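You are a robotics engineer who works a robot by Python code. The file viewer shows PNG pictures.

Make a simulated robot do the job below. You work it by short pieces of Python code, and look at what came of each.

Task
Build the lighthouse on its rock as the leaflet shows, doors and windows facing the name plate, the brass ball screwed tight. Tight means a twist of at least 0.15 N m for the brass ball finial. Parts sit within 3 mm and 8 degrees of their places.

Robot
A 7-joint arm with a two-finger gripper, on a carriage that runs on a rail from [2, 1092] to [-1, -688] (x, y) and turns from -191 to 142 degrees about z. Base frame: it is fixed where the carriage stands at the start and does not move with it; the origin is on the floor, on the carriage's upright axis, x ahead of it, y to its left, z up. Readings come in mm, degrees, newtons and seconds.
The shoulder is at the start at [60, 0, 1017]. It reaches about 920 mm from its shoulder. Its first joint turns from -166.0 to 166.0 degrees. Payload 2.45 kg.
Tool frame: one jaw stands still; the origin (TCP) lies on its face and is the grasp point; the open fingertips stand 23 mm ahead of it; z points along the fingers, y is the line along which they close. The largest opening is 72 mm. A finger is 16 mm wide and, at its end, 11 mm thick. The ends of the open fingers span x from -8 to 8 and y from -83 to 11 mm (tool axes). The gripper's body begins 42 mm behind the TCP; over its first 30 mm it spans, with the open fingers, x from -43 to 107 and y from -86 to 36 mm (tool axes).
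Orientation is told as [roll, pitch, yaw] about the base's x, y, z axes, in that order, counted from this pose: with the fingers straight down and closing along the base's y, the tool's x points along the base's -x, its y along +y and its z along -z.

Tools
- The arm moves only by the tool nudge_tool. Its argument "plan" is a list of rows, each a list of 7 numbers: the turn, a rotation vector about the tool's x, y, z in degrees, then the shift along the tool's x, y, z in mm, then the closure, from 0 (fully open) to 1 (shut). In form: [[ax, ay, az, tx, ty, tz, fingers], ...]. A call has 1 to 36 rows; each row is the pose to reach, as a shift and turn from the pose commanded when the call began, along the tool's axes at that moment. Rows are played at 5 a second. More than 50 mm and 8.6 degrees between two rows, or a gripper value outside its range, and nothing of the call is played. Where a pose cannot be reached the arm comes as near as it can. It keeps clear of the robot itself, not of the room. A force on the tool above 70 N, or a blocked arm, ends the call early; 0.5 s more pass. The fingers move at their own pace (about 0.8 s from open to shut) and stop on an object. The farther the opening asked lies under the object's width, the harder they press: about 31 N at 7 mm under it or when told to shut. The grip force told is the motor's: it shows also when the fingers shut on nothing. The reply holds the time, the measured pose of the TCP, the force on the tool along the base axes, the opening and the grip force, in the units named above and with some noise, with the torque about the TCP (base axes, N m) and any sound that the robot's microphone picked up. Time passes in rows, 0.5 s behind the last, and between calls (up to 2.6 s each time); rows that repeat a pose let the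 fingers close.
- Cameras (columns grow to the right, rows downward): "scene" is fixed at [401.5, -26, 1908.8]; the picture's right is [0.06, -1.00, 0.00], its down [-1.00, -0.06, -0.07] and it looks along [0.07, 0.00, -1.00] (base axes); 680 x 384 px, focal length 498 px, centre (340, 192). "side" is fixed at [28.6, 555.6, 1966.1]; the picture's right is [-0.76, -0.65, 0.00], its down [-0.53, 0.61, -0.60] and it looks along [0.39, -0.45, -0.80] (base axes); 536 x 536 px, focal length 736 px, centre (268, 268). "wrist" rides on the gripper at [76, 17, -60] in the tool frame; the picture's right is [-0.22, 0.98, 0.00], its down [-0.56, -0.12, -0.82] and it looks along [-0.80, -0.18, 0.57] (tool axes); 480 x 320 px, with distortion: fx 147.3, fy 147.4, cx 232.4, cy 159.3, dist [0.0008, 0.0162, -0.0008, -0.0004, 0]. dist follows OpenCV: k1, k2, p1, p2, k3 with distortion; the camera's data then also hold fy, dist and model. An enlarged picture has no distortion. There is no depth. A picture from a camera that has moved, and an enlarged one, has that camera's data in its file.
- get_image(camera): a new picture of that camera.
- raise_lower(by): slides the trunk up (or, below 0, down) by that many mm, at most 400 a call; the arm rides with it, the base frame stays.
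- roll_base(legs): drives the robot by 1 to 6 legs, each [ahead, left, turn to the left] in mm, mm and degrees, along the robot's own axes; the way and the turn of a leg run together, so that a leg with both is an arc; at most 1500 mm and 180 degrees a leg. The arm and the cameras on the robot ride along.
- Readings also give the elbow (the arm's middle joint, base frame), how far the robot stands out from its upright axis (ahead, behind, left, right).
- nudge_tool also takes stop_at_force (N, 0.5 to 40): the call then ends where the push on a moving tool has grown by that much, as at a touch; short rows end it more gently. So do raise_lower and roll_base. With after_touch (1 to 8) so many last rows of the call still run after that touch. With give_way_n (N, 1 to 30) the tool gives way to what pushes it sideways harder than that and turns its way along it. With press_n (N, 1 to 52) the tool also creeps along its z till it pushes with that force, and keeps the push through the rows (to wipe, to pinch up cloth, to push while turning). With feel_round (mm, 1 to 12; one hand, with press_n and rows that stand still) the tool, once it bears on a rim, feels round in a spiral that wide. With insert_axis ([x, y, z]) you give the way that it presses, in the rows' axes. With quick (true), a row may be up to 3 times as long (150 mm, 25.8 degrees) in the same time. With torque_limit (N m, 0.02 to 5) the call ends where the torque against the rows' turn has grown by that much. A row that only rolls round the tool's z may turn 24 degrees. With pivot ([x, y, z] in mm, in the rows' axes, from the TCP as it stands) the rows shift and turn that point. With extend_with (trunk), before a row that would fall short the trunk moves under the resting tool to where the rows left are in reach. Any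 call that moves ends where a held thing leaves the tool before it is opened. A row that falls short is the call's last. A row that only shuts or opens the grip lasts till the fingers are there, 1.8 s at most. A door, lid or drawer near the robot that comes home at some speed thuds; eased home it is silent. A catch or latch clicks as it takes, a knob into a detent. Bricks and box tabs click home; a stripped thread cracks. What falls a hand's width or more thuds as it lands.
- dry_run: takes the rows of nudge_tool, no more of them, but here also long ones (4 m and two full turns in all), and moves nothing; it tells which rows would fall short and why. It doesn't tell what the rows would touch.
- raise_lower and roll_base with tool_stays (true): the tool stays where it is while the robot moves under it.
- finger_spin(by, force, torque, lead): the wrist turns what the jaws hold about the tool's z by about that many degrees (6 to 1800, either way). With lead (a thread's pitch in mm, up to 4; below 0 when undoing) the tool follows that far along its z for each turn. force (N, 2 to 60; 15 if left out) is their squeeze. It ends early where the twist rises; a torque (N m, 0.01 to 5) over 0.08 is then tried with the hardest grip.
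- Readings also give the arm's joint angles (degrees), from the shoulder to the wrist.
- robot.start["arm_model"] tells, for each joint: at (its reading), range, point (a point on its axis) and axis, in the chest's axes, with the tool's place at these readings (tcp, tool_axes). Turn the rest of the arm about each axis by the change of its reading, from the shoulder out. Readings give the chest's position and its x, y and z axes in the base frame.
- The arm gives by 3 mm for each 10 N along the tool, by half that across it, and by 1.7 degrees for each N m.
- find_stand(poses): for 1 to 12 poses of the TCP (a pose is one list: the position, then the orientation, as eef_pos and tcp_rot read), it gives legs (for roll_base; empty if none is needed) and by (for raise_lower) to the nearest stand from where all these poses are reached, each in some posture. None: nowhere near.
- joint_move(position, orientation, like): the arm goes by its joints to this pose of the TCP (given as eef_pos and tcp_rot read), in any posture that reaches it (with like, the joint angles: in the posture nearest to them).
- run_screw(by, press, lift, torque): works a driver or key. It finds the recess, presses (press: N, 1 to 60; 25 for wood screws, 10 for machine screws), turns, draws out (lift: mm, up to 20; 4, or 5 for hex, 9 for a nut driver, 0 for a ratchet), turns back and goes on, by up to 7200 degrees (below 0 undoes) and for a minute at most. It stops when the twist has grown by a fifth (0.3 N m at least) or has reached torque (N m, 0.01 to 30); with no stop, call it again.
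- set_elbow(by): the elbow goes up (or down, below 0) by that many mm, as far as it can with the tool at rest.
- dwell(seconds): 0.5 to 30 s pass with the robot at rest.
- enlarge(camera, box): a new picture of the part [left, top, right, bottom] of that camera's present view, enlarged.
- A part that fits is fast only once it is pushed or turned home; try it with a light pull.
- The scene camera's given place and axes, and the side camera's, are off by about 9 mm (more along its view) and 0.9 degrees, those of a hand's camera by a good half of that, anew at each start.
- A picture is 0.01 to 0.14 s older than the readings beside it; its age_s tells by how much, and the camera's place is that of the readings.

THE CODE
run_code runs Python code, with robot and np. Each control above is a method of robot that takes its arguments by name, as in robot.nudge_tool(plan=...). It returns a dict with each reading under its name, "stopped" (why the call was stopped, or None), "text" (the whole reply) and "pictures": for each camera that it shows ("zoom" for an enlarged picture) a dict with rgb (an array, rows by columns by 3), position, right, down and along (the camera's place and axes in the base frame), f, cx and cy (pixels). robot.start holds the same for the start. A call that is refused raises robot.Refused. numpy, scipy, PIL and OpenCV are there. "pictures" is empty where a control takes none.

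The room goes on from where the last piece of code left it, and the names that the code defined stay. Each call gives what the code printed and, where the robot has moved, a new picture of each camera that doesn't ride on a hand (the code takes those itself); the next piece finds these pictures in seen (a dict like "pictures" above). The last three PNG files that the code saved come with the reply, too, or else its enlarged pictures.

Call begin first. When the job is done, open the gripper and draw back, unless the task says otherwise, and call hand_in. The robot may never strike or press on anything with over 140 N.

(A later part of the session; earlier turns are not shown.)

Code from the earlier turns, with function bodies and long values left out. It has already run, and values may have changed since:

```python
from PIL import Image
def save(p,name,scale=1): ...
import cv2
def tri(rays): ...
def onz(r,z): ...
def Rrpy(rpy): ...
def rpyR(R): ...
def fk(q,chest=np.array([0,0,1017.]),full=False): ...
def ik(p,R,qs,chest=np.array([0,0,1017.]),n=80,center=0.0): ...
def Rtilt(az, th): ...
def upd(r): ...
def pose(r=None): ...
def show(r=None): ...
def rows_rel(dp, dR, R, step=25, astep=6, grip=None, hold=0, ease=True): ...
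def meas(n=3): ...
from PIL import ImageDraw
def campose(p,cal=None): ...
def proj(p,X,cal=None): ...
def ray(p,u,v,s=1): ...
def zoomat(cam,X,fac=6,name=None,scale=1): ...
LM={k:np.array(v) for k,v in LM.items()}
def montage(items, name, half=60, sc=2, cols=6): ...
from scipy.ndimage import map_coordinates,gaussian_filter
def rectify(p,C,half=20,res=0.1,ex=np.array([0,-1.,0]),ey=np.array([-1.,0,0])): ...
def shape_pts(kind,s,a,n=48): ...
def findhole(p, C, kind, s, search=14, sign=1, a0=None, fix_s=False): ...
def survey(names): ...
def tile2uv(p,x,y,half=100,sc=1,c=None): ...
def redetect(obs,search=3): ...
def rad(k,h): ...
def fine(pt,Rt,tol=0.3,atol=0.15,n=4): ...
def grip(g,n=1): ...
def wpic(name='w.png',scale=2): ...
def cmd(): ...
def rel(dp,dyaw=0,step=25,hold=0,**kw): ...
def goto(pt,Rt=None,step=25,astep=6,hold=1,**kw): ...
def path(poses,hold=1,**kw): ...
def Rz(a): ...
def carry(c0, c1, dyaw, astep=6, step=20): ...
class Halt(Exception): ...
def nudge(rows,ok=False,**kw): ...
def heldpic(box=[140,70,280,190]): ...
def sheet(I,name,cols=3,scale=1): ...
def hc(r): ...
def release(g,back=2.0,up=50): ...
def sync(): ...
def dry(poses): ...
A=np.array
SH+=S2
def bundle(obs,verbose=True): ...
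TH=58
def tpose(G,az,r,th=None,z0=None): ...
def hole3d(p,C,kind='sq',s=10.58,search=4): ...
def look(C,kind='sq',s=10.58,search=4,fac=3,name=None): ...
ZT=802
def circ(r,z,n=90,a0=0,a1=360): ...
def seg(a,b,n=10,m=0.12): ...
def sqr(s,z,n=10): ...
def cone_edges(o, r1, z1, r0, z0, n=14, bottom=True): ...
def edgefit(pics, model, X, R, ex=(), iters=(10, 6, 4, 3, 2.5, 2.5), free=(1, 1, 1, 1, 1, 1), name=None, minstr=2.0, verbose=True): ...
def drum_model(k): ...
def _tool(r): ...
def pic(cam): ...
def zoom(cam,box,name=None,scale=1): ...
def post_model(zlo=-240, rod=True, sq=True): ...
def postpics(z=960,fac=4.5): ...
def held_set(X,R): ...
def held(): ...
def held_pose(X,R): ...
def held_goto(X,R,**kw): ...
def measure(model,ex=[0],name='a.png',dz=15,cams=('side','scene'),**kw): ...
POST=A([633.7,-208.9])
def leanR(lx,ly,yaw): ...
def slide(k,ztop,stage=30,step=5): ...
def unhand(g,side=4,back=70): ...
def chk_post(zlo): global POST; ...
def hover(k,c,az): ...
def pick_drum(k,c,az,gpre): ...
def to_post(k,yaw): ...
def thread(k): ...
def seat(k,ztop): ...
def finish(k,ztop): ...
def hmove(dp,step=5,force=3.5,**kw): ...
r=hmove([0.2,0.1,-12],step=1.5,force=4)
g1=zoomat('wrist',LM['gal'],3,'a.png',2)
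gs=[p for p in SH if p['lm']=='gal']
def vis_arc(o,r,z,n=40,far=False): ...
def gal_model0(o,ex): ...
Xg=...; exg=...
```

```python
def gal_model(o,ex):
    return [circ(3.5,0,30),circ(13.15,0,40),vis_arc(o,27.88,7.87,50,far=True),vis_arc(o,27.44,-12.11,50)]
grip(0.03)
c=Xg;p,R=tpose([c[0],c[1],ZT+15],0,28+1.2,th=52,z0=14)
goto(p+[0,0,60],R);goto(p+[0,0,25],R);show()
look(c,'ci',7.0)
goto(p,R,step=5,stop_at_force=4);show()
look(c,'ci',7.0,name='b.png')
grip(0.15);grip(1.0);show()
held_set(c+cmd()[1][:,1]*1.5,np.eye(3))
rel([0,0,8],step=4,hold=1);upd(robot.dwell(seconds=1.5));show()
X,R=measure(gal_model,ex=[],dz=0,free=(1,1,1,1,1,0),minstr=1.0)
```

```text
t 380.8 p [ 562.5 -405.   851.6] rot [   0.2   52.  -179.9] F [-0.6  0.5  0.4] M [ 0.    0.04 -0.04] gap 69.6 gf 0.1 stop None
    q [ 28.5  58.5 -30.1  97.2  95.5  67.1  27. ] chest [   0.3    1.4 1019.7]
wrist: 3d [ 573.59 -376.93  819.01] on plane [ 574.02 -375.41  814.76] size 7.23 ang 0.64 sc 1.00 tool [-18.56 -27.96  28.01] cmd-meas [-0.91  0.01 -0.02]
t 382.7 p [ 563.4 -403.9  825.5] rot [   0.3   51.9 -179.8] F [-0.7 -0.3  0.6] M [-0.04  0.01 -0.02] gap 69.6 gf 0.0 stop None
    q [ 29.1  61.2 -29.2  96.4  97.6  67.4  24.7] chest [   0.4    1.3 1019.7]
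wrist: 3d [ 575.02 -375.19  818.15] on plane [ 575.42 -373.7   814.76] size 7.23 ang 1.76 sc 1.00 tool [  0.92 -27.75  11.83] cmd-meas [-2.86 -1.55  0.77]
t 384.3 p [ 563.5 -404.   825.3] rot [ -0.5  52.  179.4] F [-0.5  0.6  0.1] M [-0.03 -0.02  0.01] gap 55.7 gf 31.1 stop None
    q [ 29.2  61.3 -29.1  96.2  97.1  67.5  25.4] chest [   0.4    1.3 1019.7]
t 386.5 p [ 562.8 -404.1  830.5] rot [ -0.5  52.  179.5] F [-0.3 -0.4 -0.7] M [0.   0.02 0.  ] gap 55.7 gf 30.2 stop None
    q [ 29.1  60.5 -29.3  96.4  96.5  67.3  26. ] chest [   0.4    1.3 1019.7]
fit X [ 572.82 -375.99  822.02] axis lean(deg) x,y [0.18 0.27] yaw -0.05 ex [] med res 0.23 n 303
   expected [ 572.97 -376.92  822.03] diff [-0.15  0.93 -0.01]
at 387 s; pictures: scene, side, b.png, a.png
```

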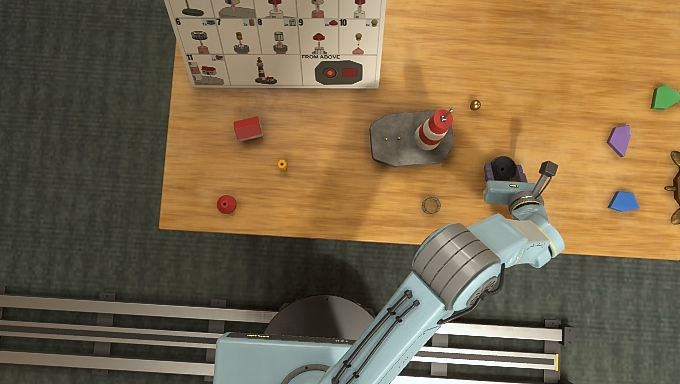

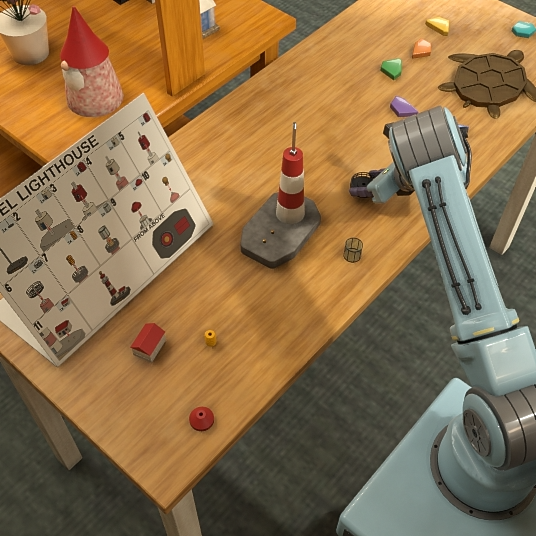

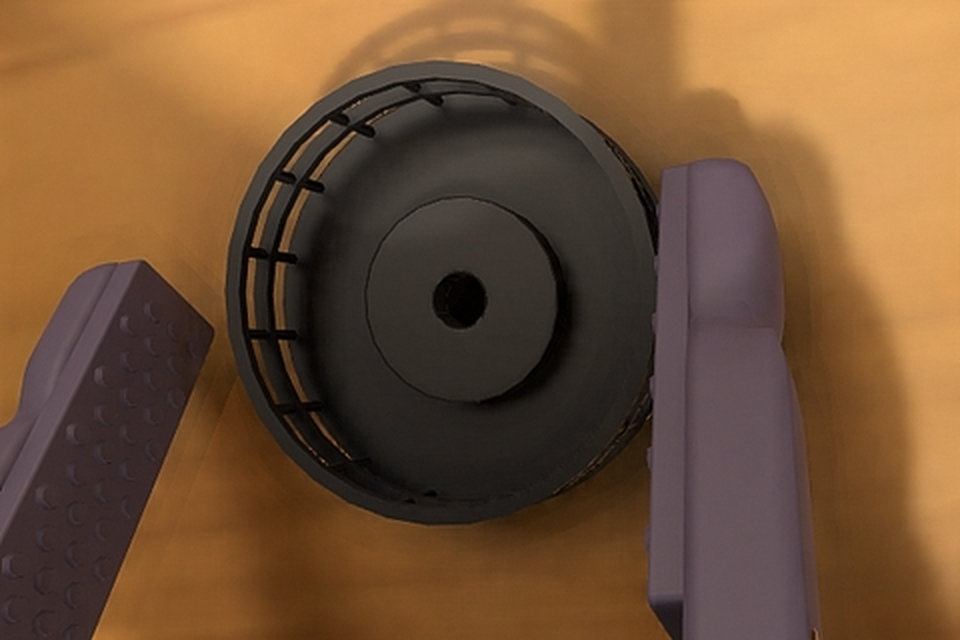

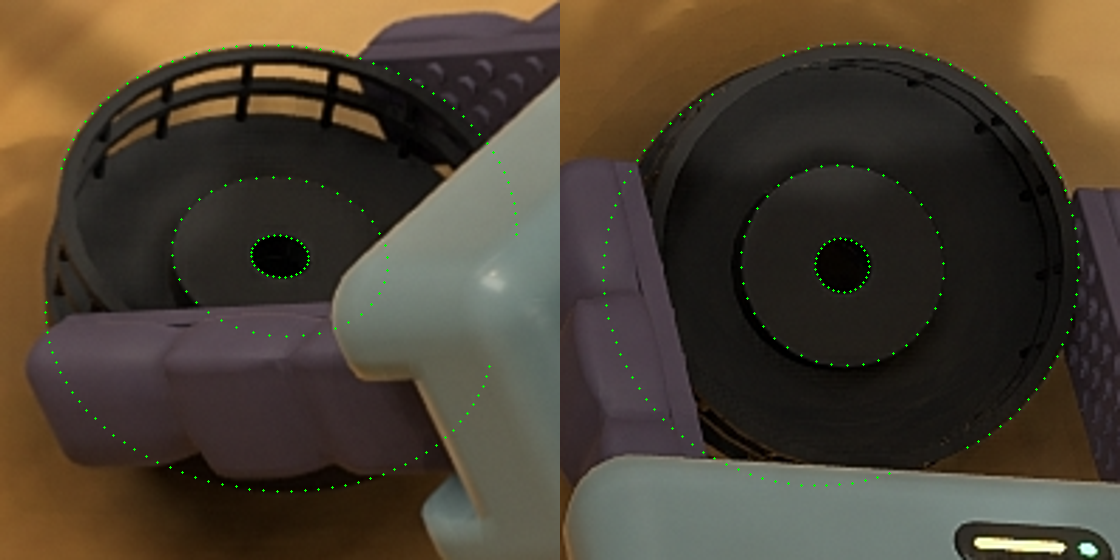

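```python
def meas_round(model,**kw):
    X,R=measure(model,ex=[],dz=0,free=(1,1,1,1,1,0),minstr=1.0,**kw);return X,R
def centre(model,z,n=3,tol=0.3):
    for i in range(n):
        X,R=meas_round(model);e=POST-X[:2]
        if np.linalg.norm(e)<tol:break
        dz=z-X[2]
        if abs(dz)<1:dz=1.0 if i%2==0 else -1.0
        rel([e[0],e[1],dz],hold=2,k=0)
    else: X,R=meas_round(model)
    return X,R
held_goto([X[0],X[1],1095],R,step=15);show()
held_goto([*POST,1093],Rz(20),step=12,astep=3);show()
X,R=centre(gal_model,1091)
```

```text
t 391.0 p [ 563.8 -405.3 1105.4] rot [ -0.5  52.  179.4] F [-0.4  0.7 -0.5] M [-0.04 -0.01  0.02] gap 55.7 gf 31.1 stop None
    q [ 22.3  36.7 -41.3  89.1  66.3  69.2  61.3] chest [   0.4    1.3 1019.9]
t 394.9 p [ 632.4 -239.8 1103.7] rot [  -0.4   52.2 -160.2] F [ 0.4  1.3 -1.1] M [ 0.    0.   -0.01] gap 55.7 gf 30.9 stop None
    q [ 10.7  32.7 -33.9  93.4  63.1  68.1  56.8] chest [   0.4    1.4 1019.9]
fit X [ 632.18 -208.95 1092.78] axis lean(deg) x,y [-0.15  0.15] yaw 20.07 ex [] med res 0.25 n 293
   expected [ 633.06 -209.2  1093.03] diff [-0.87  0.26 -0.24]
fit X [ 634.16 -208.98 1091.8 ] axis lean(deg) x,y [-0.2   0.08] yaw 20.08 ex [] med res 0.24 n 299
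   expected [ 633.7 -208.9 1091. ] diff [ 0.46 -0.08  0.8 ]
fit X [ 633.23 -209.16 1090.64] axis lean(deg) x,y [-0.31 -0.03] yaw 20.08 ex [] med res 0.22 n 290
   expected [ 633.7 -208.9 1090.8] diff [-0.47 -0.26 -0.16]
fit X [ 634.17 -208.02 1091.65] axis lean(deg) x,y [-0.25 -0.02] yaw 20.08 ex [] med res 0.23 n 295
   expected [ 633.7  -208.9  1091.64] diff [0.47 0.88 0.02]
at 397 s; pictures: scene, side, a.png
```

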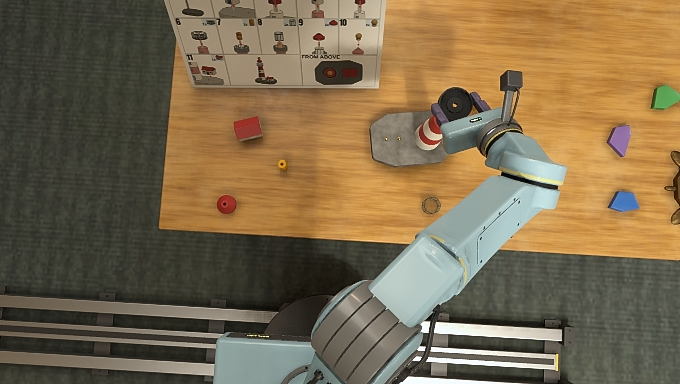

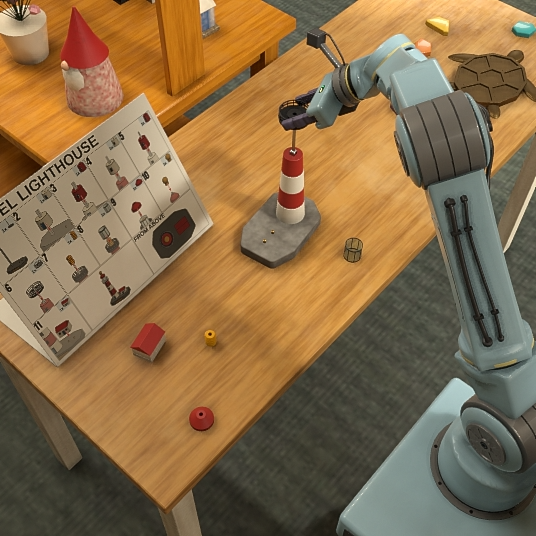

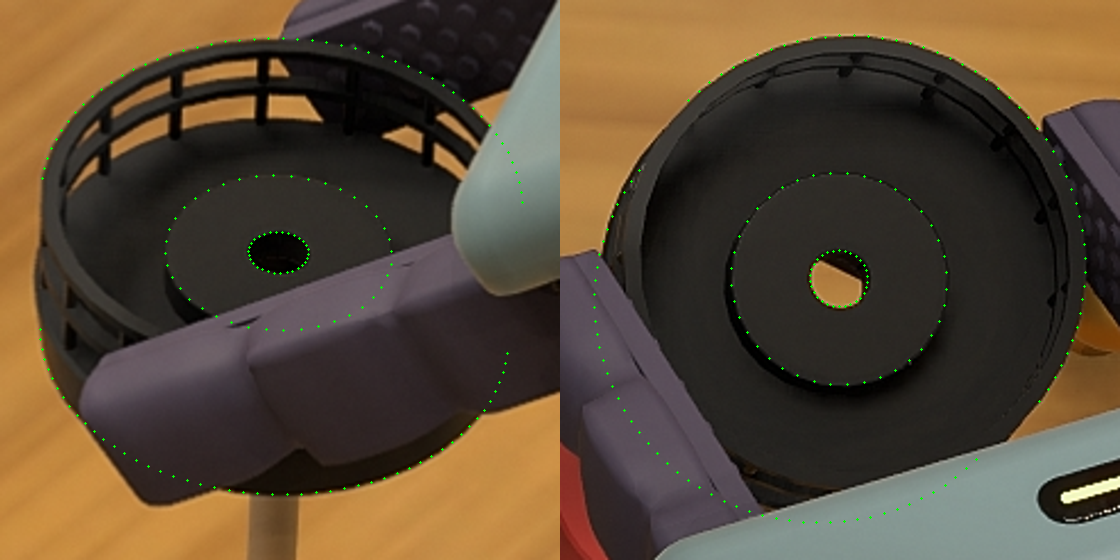

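```python
def holeviews(X,name='a.png',cams=('scene','wrist'),dz=13,half=9):
    T=[];ps=[]
    for c in cams:
        if c=='wrist':pic('wrist')
        p=zoomat(c,X,6);ps.append(p)
        im=rectify(p,X-[0,0,dz],half=half,res=0.03).astype(float)
        im=(255*(im/255)**0.6).astype(np.uint8);I_=Image.fromarray(im);d=ImageDraw.Draw(I_);n=im.shape[0]//2
        d.line([n-6,n,n+6,n],fill=(0,255,0));d.line([n,n-6,n,n+6],fill=(0,255,0));T.append(np.asarray(I_))
    Image.fromarray(np.hstack(T)).save(name);return ps
ps=holeviews(X)
save(ps[1],'b.png',2)
```

```text
at 397 s; pictures: a.png, b.png
```

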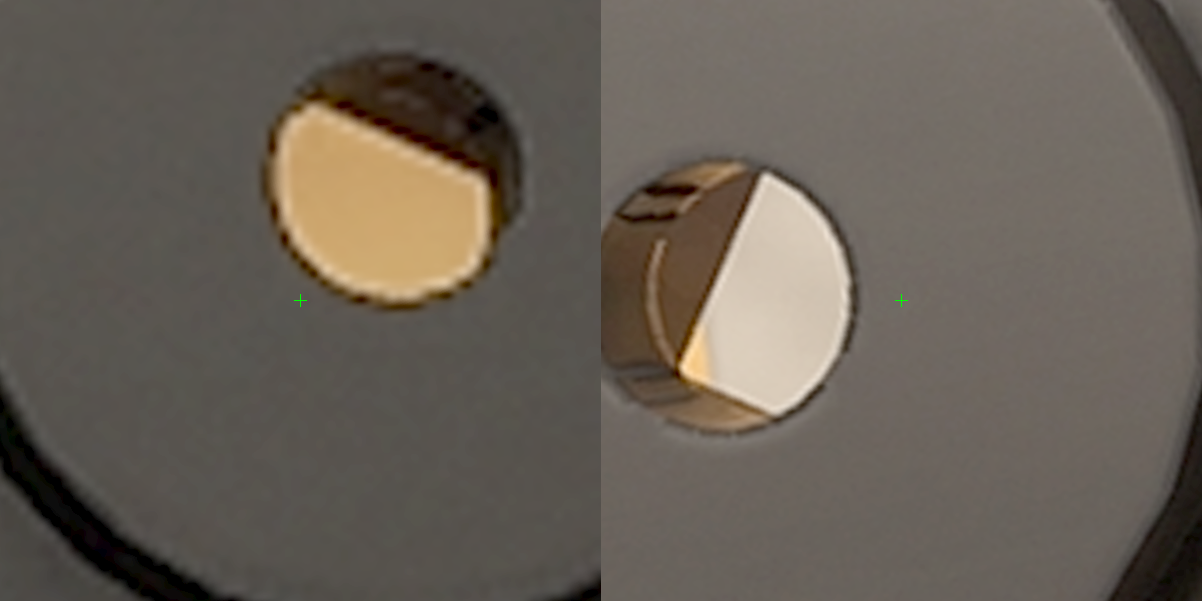

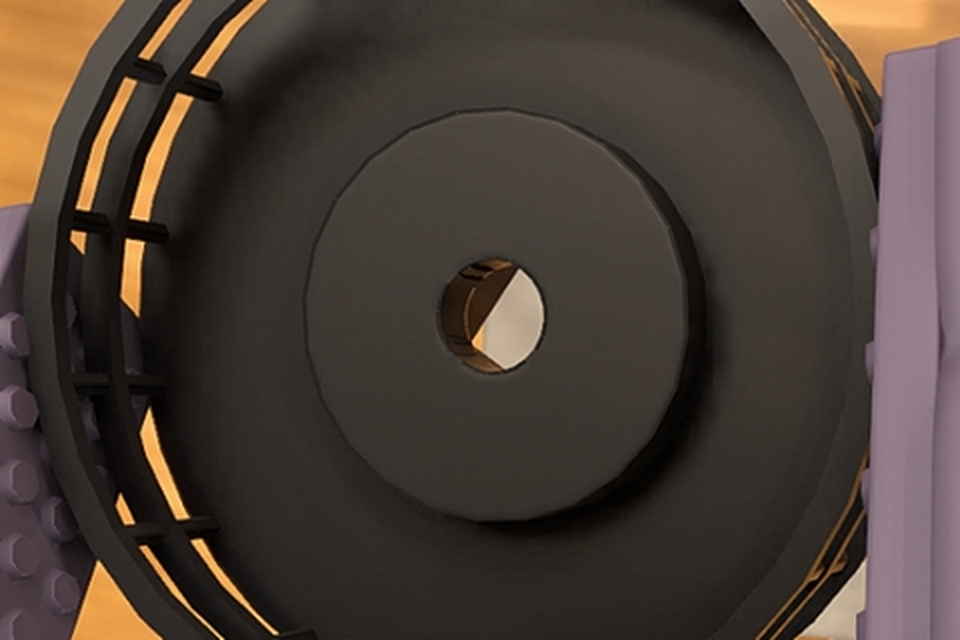

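```python
def line_angles(p,C,half=9,rmax=None,guess=None):
    res=0.03;im=rectify(p,C,half=half,res=res,ex=A([1.,0,0]),ey=A([0,1.,0])).astype(float).mean(2)
    gx=gaussian_filter(im,4,order=(0,1));gy=gaussian_filter(im,4,order=(1,0));m=np.hypot(gx,gy)
    e=cv2.Canny(np.int16(gx*100),np.int16(gy*100),m.max()*20,m.max()*35,L2gradient=True)
    P=np.argwhere(e)[:,::-1].astype(float);out=[]
    for k in range(2):
        best=(0,)
        for a in np.arange(0,180,0.5):
            n=A([-np.sin(np.radians(a)),np.cos(np.radians(a))]);d=P@n;h,b=np.histogram(d,np.arange(d.min()-1,d.max()+3,1.0));h=np.convolve(h,[1,1,1],'same');i=h.argmax()
            if h[i]>best[0]:best=(h[i],a,b[i]+.5,n)
        inl=np.abs(P@best[3]-best[2])<2.2;Q=P[inl];Q=Q[np.linalg.norm(Q-np.median(Q,0),axis=1)<120];u=np.linalg.svd(Q-Q.mean(0))[2][0]
        n=A([-u[1],u[0]]);out.append((round(np.degrees(np.arctan2(u[1],u[0]))%90,1),len(Q),round(abs((Q.mean(0)-im.shape[0]//2)@n)*res,2)));P=P[~inl]
    return out
for p in ps:print(p['cam'],line_angles(p,X-[0,0,13]))
Xh,Rh=held()
dry([held_pose([*POST,1093],Rz(50)),held_pose([*POST,1008],Rz(50))])
held_goto([*POST,1093],Rz(50),astep=3);show()
X,R=meas_round(gal_model,name='b.png')
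ps=holeviews(X)
for p in ps:print(p['cam'],line_angles(p,X-[0,0,13]))
```

```text
scene [(np.float64(66.1), 225, np.float64(5.57)), (np.float64(45.4), 91, np.float64(1.07))]
wrist [(np.float64(66.8), 258, np.float64(5.32)), (np.float64(67.1), 124, np.float64(4.61))]
every row is in reach
t 399.7 p [ 649.  -234.5 1102.3] rot [  -0.4   52.  -130.1] F [ 1.1 -0.2  0. ] M [ 0.01 -0.01  0.  ] gap 55.7 gf 31.2 stop None
    q [ 22.7  41.8 -22.   72.4  38.3  97.4  40.3] chest [   0.5    1.1 1019.9]
fit X [ 633.9  -208.34 1092.51] axis lean(deg) x,y [-0.33  0.25] yaw 50.12 ex [] med res 0.26 n 322
   expected [ 633.37 -208.37 1092.52] diff [ 0.52  0.02 -0.01]
scene [(np.float64(5.2), 130, np.float64(5.55)), (np.float64(8.1), 126, np.float64(5.56))]
wrist [(np.float64(6.9), 216, np.float64(5.14)), (np.float64(6.8), 113, np.float64(5.37))]
at 400 s; pictures: scene, side, b.png, a.png
```

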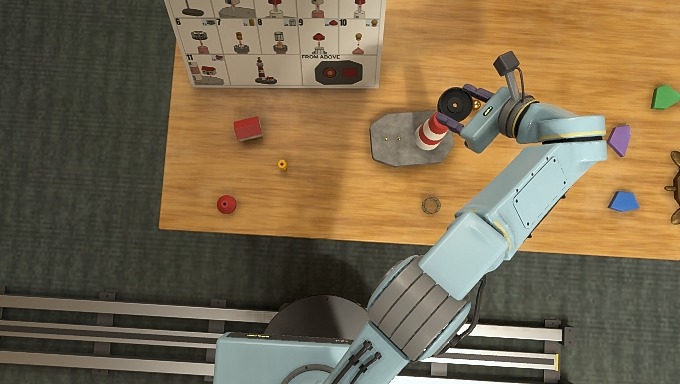

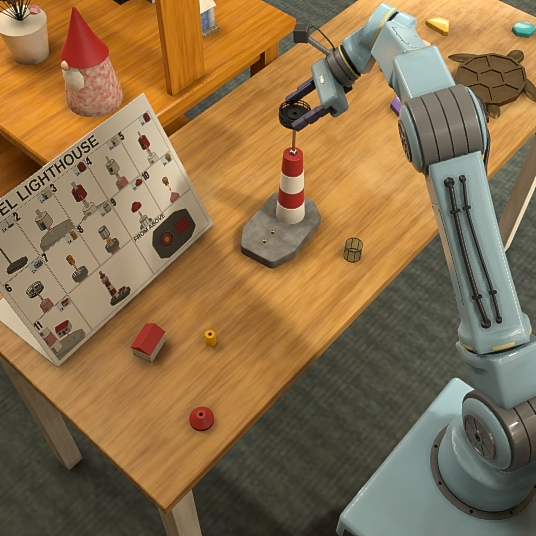

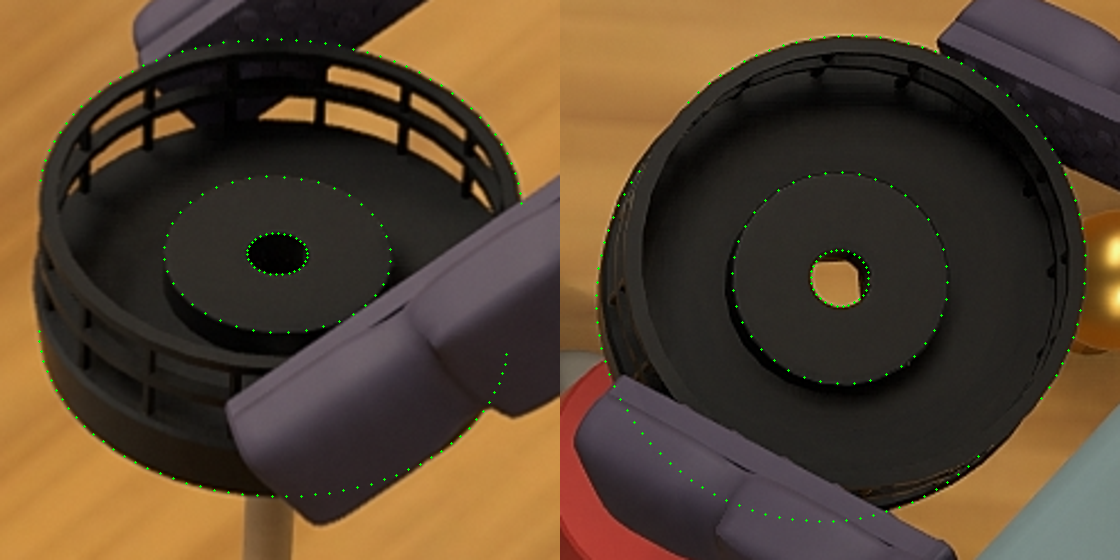

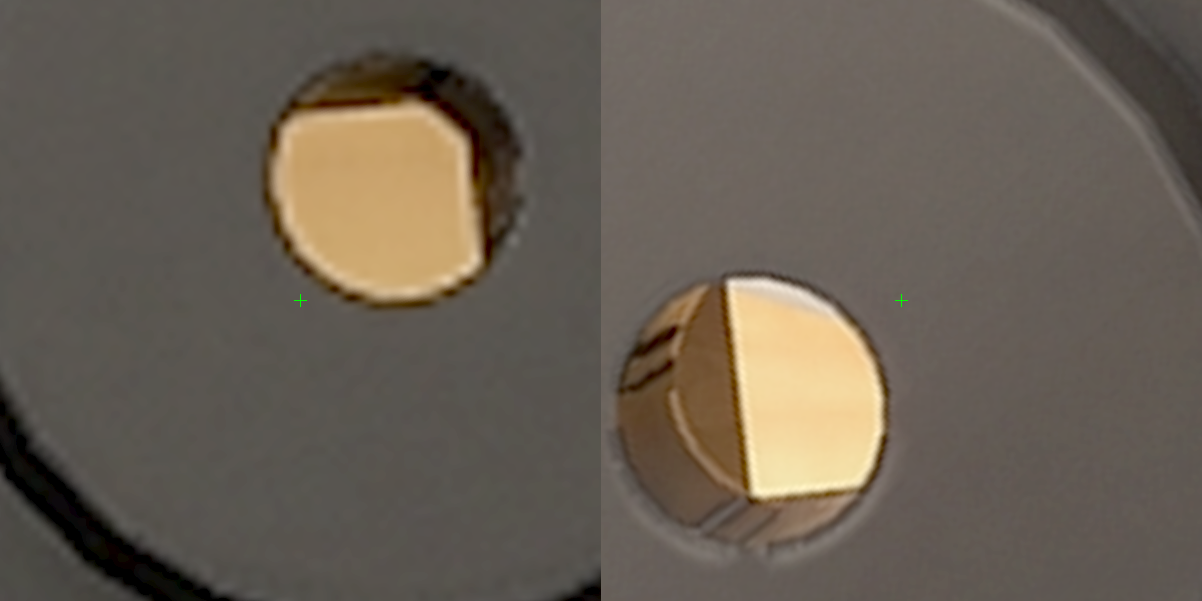

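```python
def lower(model,zs,force=3.5,step=3,gain=0.8):
    for z in zs:
        X,R=held();e=np.clip((POST-X[:2])*gain,-0.8,0.8)
        r=hmove([e[0],e[1],z-X[2]],step=step,force=force)
        X,R=meas_round(model)
        if r['stopped'] or np.linalg.norm(X[:2]-POST)>1.3: return False
    return True
print(lower(gal_model,[1079,1064,1042,1021]))
```

```text
t 401.7 p [ 649.1 -234.  1089.7] rot [  -0.3   51.9 -130.1] F [0.  0.1 0.5] M [-0.03  0.01  0.02] gap 55.7 gf 30.4 stop None
    q [ 22.7  42.4 -21.8  73.6  39.3  96.2  39.3] chest [   0.4    1.3 1019.9]
fit X [ 634.02 -208.07 1079.58] axis lean(deg) x,y [-0.33  0.27] yaw 50.12 ex [] med res 0.27 n 322
   expected [ 633.74 -208.79 1079.  ] diff [0.28 0.72 0.58]
t 403.9 p [ 648.5 -237.  1073.5] rot [  -0.3   51.8 -130.1] F [-1.   0.9 -1.1] M [ 0.    0.   -0.01] gap 55.7 gf 31.1 stop None
    q [ 22.9  43.3 -21.5  74.9  40.3  94.9  37.9] chest [   0.4    1.3 1019.9]
fit X [ 633.47 -209.3  1063.93] axis lean(deg) x,y [-0.25  0.3 ] yaw 50.12 ex [] med res 0.26 n 320
   expected [ 633.76 -208.73 1064.  ] diff [-0.29 -0.57 -0.07]
t 406.5 p [ 648.  -234.8 1052.7] rot [  -0.3   51.8 -130.1] F [ 0.6  0.2 -0.8] M [0.02 0.01 0.02] gap 55.7 gf 30.2 stop None
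    q [ 22.9  44.5 -21.1  76.6  42.   92.9  36.2] chest [   0.4    1.3 1019.9]
fit X [ 633.93 -208.37 1041.65] axis lean(deg) x,y [-0.23  0.21] yaw 50.12 ex [] med res 0.24 n 319
   expected [ 633.65 -208.98 1042.  ] diff [ 0.28  0.61 -0.35]
t 408.9 p [ 648.5 -236.4 1031.2] rot [  -0.4   51.9 -130.2] F [-0.6 -0.9 -0.8] M [ 0.01 -0.01  0.01] gap 55.7 gf 31.0 stop None
    q [ 23.2  45.8 -20.6  77.9  43.4  91.3  34.5] chest [   0.4    1.3 1019.9]
fit X [ 633.48 -209.13 1020.72] axis lean(deg) x,y [-0.27  0.32] yaw 50.12 ex [] med res 0.30 n 312
   expected [ 633.75 -208.79 1021.  ] diff [-0.26 -0.34 -0.28]
True
at 409 s; pictures: scene, side, a.png
```

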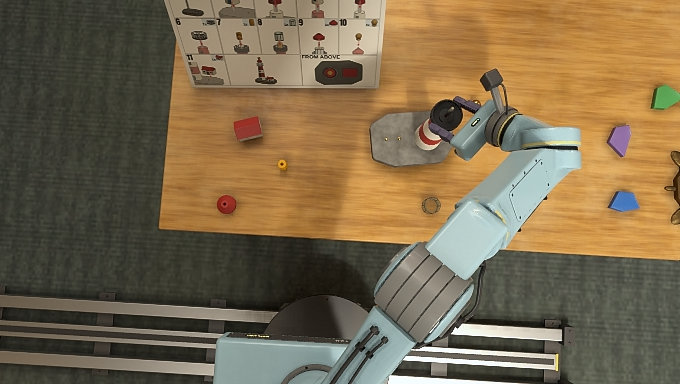

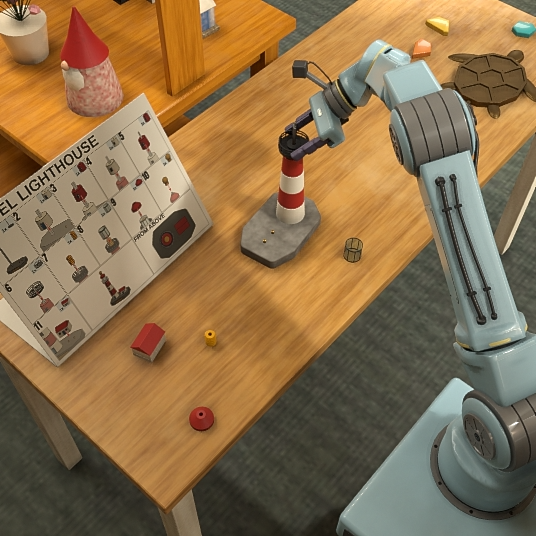

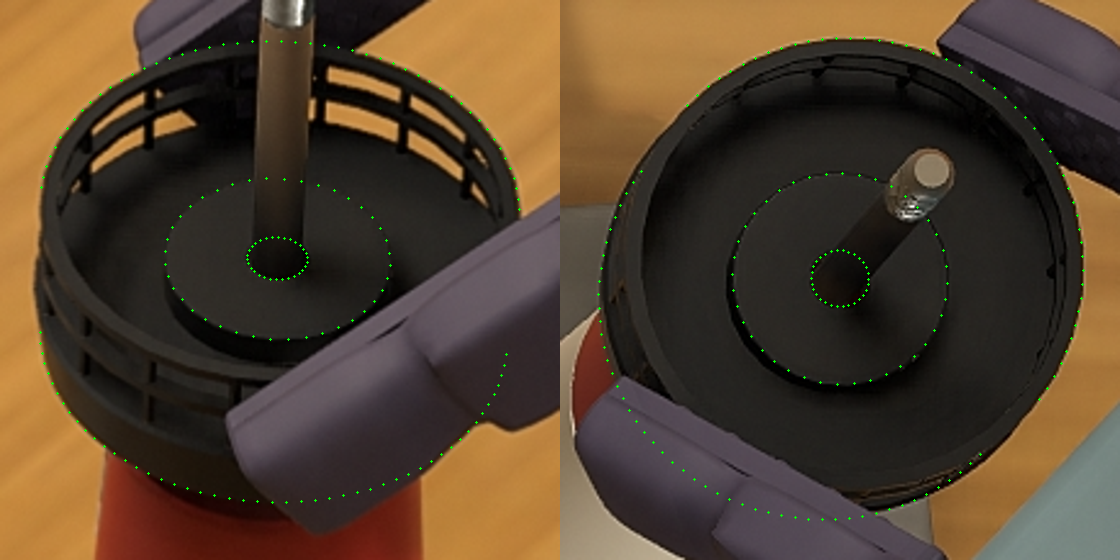

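```python
X,R=held();e=(POST-X[:2])*0.5
r=hmove([e[0],e[1],-15],step=1.5,force=4);X,R=meas_round(gal_model)
if X[2]>1009.5:
    e=(POST-X[:2])*0.5
    r=hmove([e[0],e[1],1006-X[2]],step=1,force=4.5);X,R=meas_round(gal_model)
```

```text
STOPPED: stopped in row 13: the force on the tool changed by as much as was asked; the commanded pose now lies on the row's line, as far along as the tool got
t 412.1 p [ 646.6 -235.7 1018.2] rot [  -0.5   51.9 -130.4] F [0.4 0.9 0.5] M [ 0.01  0.05 -0.02] gap 55.7 gf 30.2 stop stopped in row 13: the force on the tool changed by as much as was asked; the commanded pose now lies on the row's line, as far along as the tool got
    q [ 22.4  46.9 -22.   78.6  44.7  91.6  32.9] chest [   0.4    1.3 1019.3]
fit X [ 633.27 -208.81 1008.65] axis lean(deg) x,y [-0.22  0.22] yaw 50.02 ex [] med res 0.27 n 316
   expected [ 631.26 -208.53 1007.82] diff [ 2.01 -0.29  0.84]
at 412 s; pictures: scene, side, a.png
```

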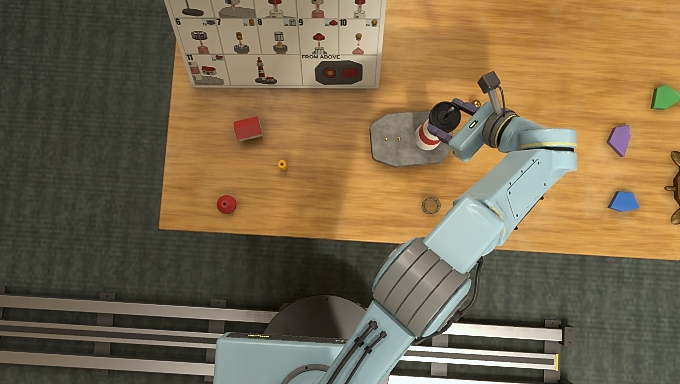

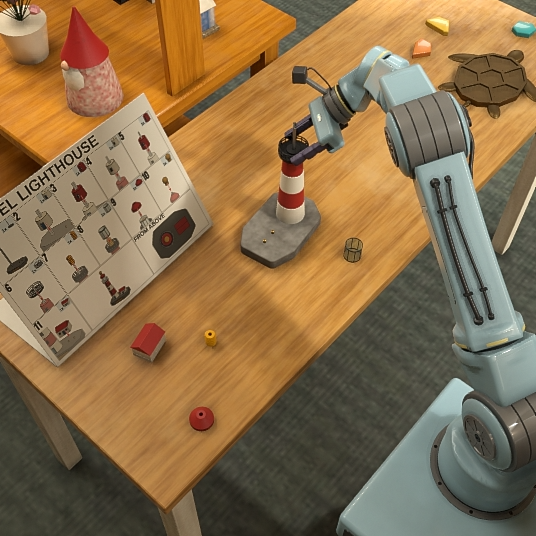

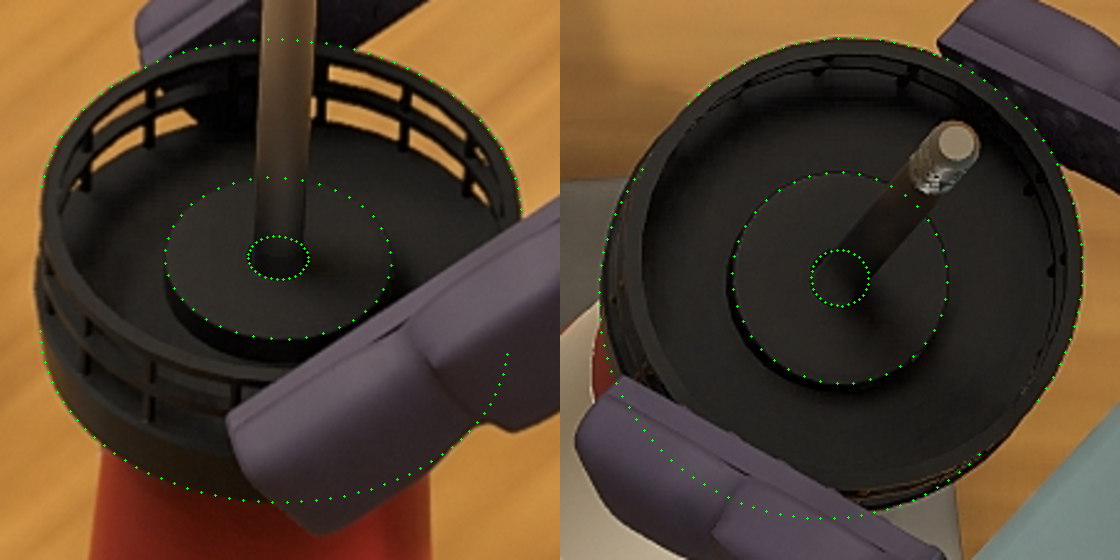

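```python
unhand(0.03)
rel([-70,-20,0])
goto([500,-200,1040],Rtilt(40,52));show()
ls=[zoomat(c,LM['lamp']-[0,0,12]) for c in('side','scene')]
def lamp_model0(o,ex):
    rt,rr,zb=A([8.45,10,-27])+ex
    return [circ(3.45,0,24),circ(rt,0,40)]+cone_edges(o,rr,-3,rr,zb,n=14)
Xl,Rl,exl=edgefit(ls,lamp_model0,LM['lamp'],np.eye(3),ex=[0]*3,iters=(6,4,3,2.5,2),free=(1,1,1,0,0,0),name='b.png',minstr=1.0)
goto([500,40,980],Rtilt(40,52));grip(0.5)
p,R=tpose([Xl[0],Xl[1],ZT+22],40,10+1.5,th=52,z0=14)
dry([(p,R),(p+[0,0,280],R),tpose([*POST,1105],40,10,52,14),tpose([*POST,1030],40,10,52,14)])
goto(p+[0,0,80],R);goto(p+[0,0,28],R);show()
look(Xl,'ci',7.0,name='a.png',fac=4);
```

```text
t 416.7 p [ 615.4 -280.7 1064.1] rot [  -0.5   51.9 -130.4] F [ 0.  -0.6 -0.4] M [ 0.02  0.   -0.02] gap 69.6 gf 0.0 stop None
    q [ 28.   44.2 -21.8  75.4  37.3  99.3  31.9] chest [   0.3    1.3 1019.3]
t 420.0 p [ 501.2 -201.1 1038.8] rot [  -0.2   52.  -140.3] F [-0.1 -0.2 -0.3] M [ 0.04 -0.01  0.  ] gap 69.6 gf 0.0 stop None
    q [ 21.8  26.4 -25.2 115.1  52.2  79.1  23.8] chest [   0.5    1.2 1019.3]
fit X [556.12 104.3  831.91] axis lean(deg) x,y [0. 0.] yaw 0.00 ex [-0.   -0.25 -0.54] med res 0.18 n 265
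every row is in reach
t 426.5 p [555.1  88.  860.6] rot [  -0.3   52.  -140.3] F [ 0.4 -0.1  0.1] M [ 0.01 -0.03 -0.03] gap 35.6 gf 0.0 stop None
    q [-10.9  44.2 -14.3 129.3 114.7  62.8  -1.4] chest [   0.4    1.3 1019.3]
wrist: 3d [555.35 105.03 833.09] on plane [555.26 105.34 831.91] size 7.07 ang 1.90 sc 0.83 tool [-14.56 -12.32  24.87] cmd-meas [-0.09 -0.41  0.79]
at 427 s; pictures: scene, side, b.png, a.png
```

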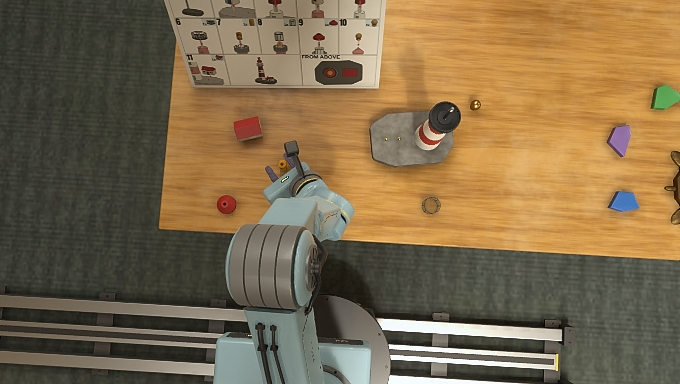

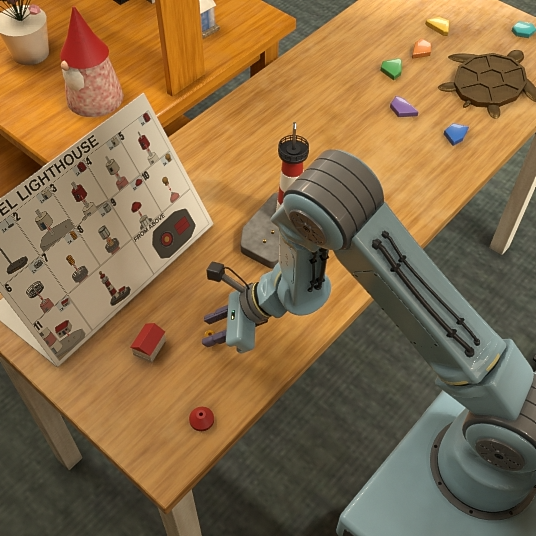

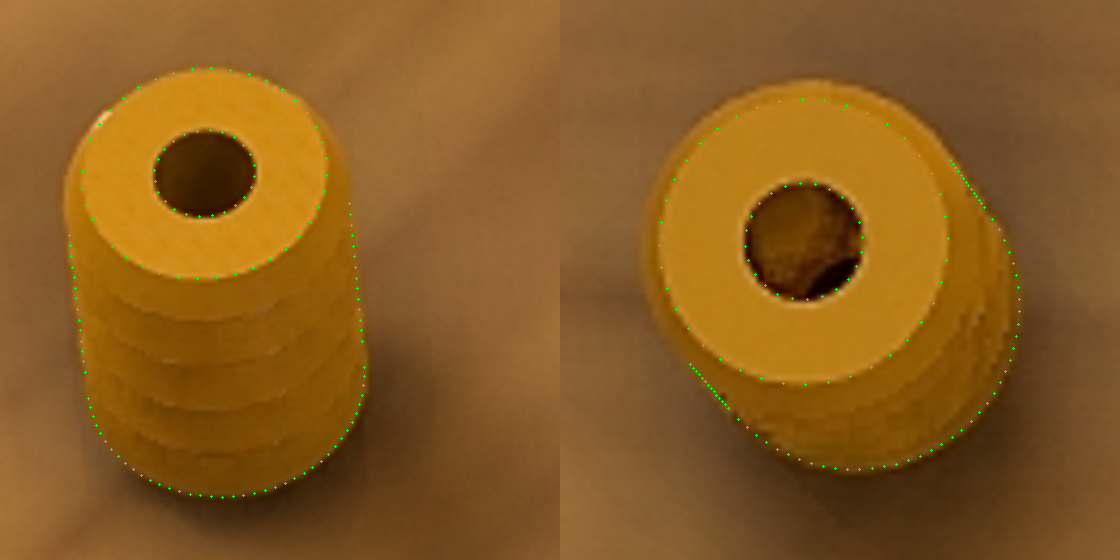

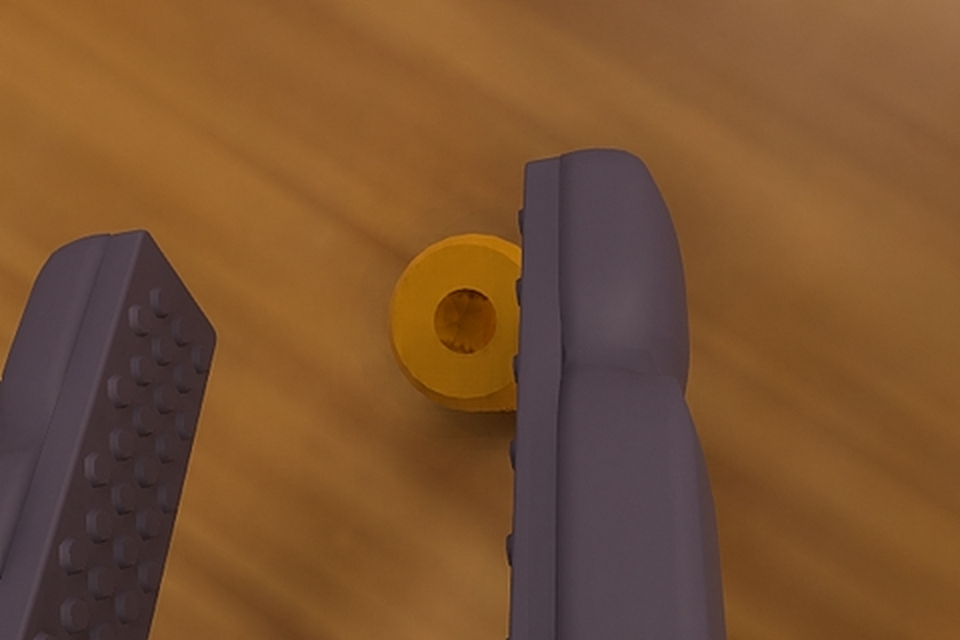

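```python
def lamp_model(o,ex):
    return [circ(3.45,0,24),circ(8.45,0,40)]+cone_edges(o,9.75,-3,9.75,-27.54,n=14)
goto(p-R[:,1]*0.3,R,step=5,stop_at_force=4);show()
look(Xl,'ci',7.0,fac=4)
grip(0.66);grip(1.0);show()
held_set(Xl+cmd()[1][:,1]*1.2,np.eye(3))
rel([0,0,8],step=4,hold=1);upd(robot.dwell(seconds=1.5));show()
X,R=held();look(X,'ci',7.0,fac=4,name='b.png')
X,R=meas_round(lamp_model)
```

```text
t 428.5 p [554.9  88.6 832.3] rot [  -0.3   52.  -140.3] F [-0.1 -0.1  0.9] M [-0.01 -0.01 -0.01] gap 35.6 gf 0.1 stop None
    q [-10.8  48.7 -13.9 128.5 116.3  66.   -5.3] chest [   0.5    1.3 1019.3]
wrist: 3d [556.32 104.42 832.63] on plane [556.25 104.66 831.91] size 7.05 ang 1.39 sc 0.98 tool [  7.41 -11.58   6.78] cmd-meas [-1.28 -0.57  1.6 ]
t 429.9 p [554.8  88.5 832.4] rot [   0.5   52.2 -139.5] F [-0.1  0.3 -0.6] M [0.03 0.04 0.  ] gap 17.3 gf 30.9 stop None
    q [-10.9  48.8 -14.  128.6 116.6  66.2  -6. ] chest [   0.4    1.3 1019.3]
t 432.7 p [554.4  87.2 840.7] rot [   0.5   52.  -139.5] F [-0.5  0.3 -0.6] M [-0.02  0.   -0.01] gap 17.3 gf 31.0 stop None
    q [-11.   47.5 -14.2 128.9 116.3  65.3  -4.9] chest [   0.4    1.3 1019.3]
wrist: 3d [558.43 102.37 841.69] on plane [558.29 102.9  839.92] size 7.13 ang 1.02 sc 0.97 tool [ 7.63 -8.81  7.23] cmd-meas [-1.42 -0.73  0.36]
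fit X [558.03 102.12 840.37] axis lean(deg) x,y [-0.06  0.32] yaw 0.03 ex [] med res 0.29 n 219
   expected [556.74 102.95 839.92] diff [ 1.29 -0.84  0.45]
at 433 s; pictures: scene, side, b.png, a.png
```

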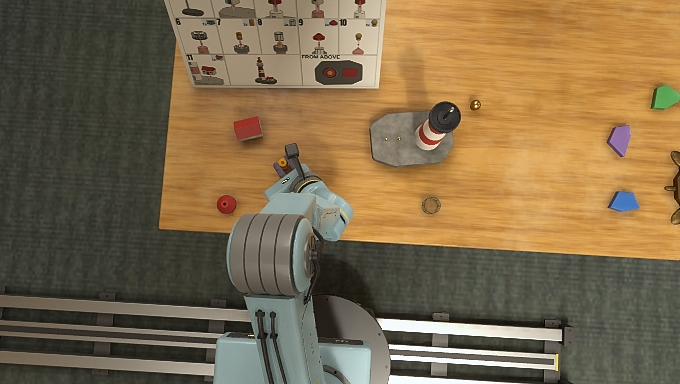

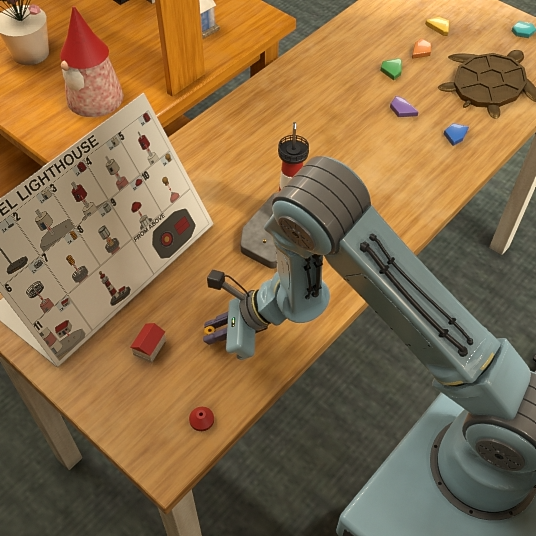

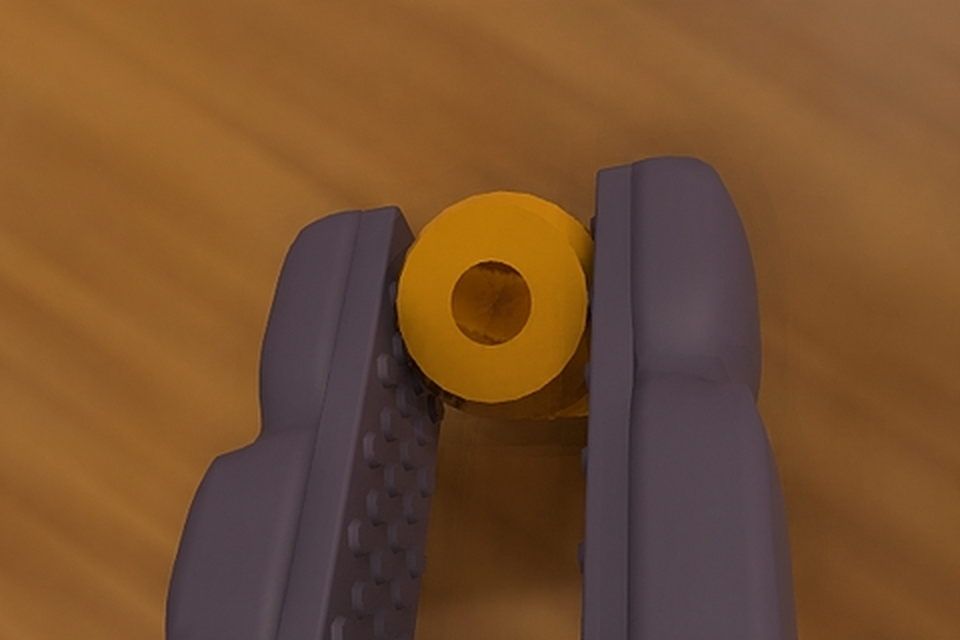

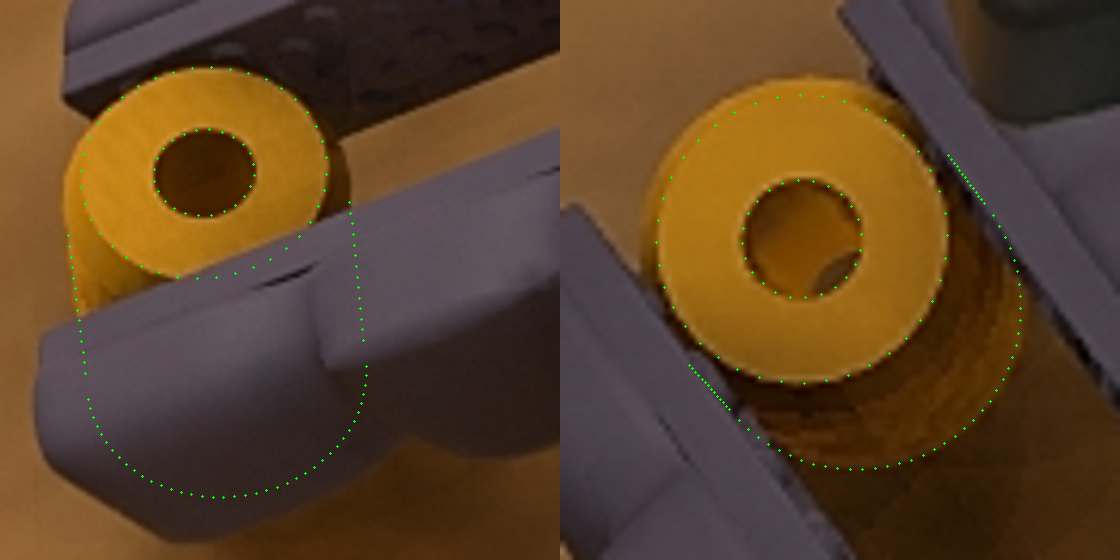

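```python
held_goto([X[0],X[1],1112],R,step=15);show()
held_goto([*POST,1111],Rz(5)@R,step=12,astep=3);show()
X,R=meas_round(lamp_model)
e=POST-X[:2];rel([e[0],e[1],1106-X[2]],hold=2,k=0,step=2)
X,R=meas_round(lamp_model)
zoomat('side',[634,-209,1080],6,'c.png',1.5);
```

```text
t 437.3 p [ 554.5   90.  1112.6] rot [   0.5   52.  -139.5] F [ 0.4 -0.3 -0.1] M [ 0.04 -0.01  0.01] gap 17.3 gf 30.6 stop None
    q [-12.8  11.6 -15.1 120.4  74.8  39.4  59.2] chest [   0.4    1.3 1019.3]
t 443.5 p [ 632.1 -222.8 1110.7] rot [   0.   52. -135.] F [-0.2 -0.1 -0.1] M [-0.04 -0.01 -0.02] gap 17.3 gf 30.4 stop None
    q [ 22.5  36.  -19.6  81.4  41.9  88.   44.3] chest [   0.5    1.3 1019.3]
fit X [ 633.14 -207.98 1110.13] axis lean(deg) x,y [-0.66  0.88] yaw 5.03 ex [] med res 0.25 n 236
   expected [ 633.94 -208.77 1110.77] diff [-0.8   0.79 -0.64]
fit X [ 633.35 -208.94 1106.43] axis lean(deg) x,y [-0.64  0.67] yaw 5.03 ex [] med res 0.23 n 237
   expected [ 633.7 -208.9 1106. ] diff [-0.35 -0.04  0.43]
at 445 s; pictures: scene, side, a.png, c.png
```

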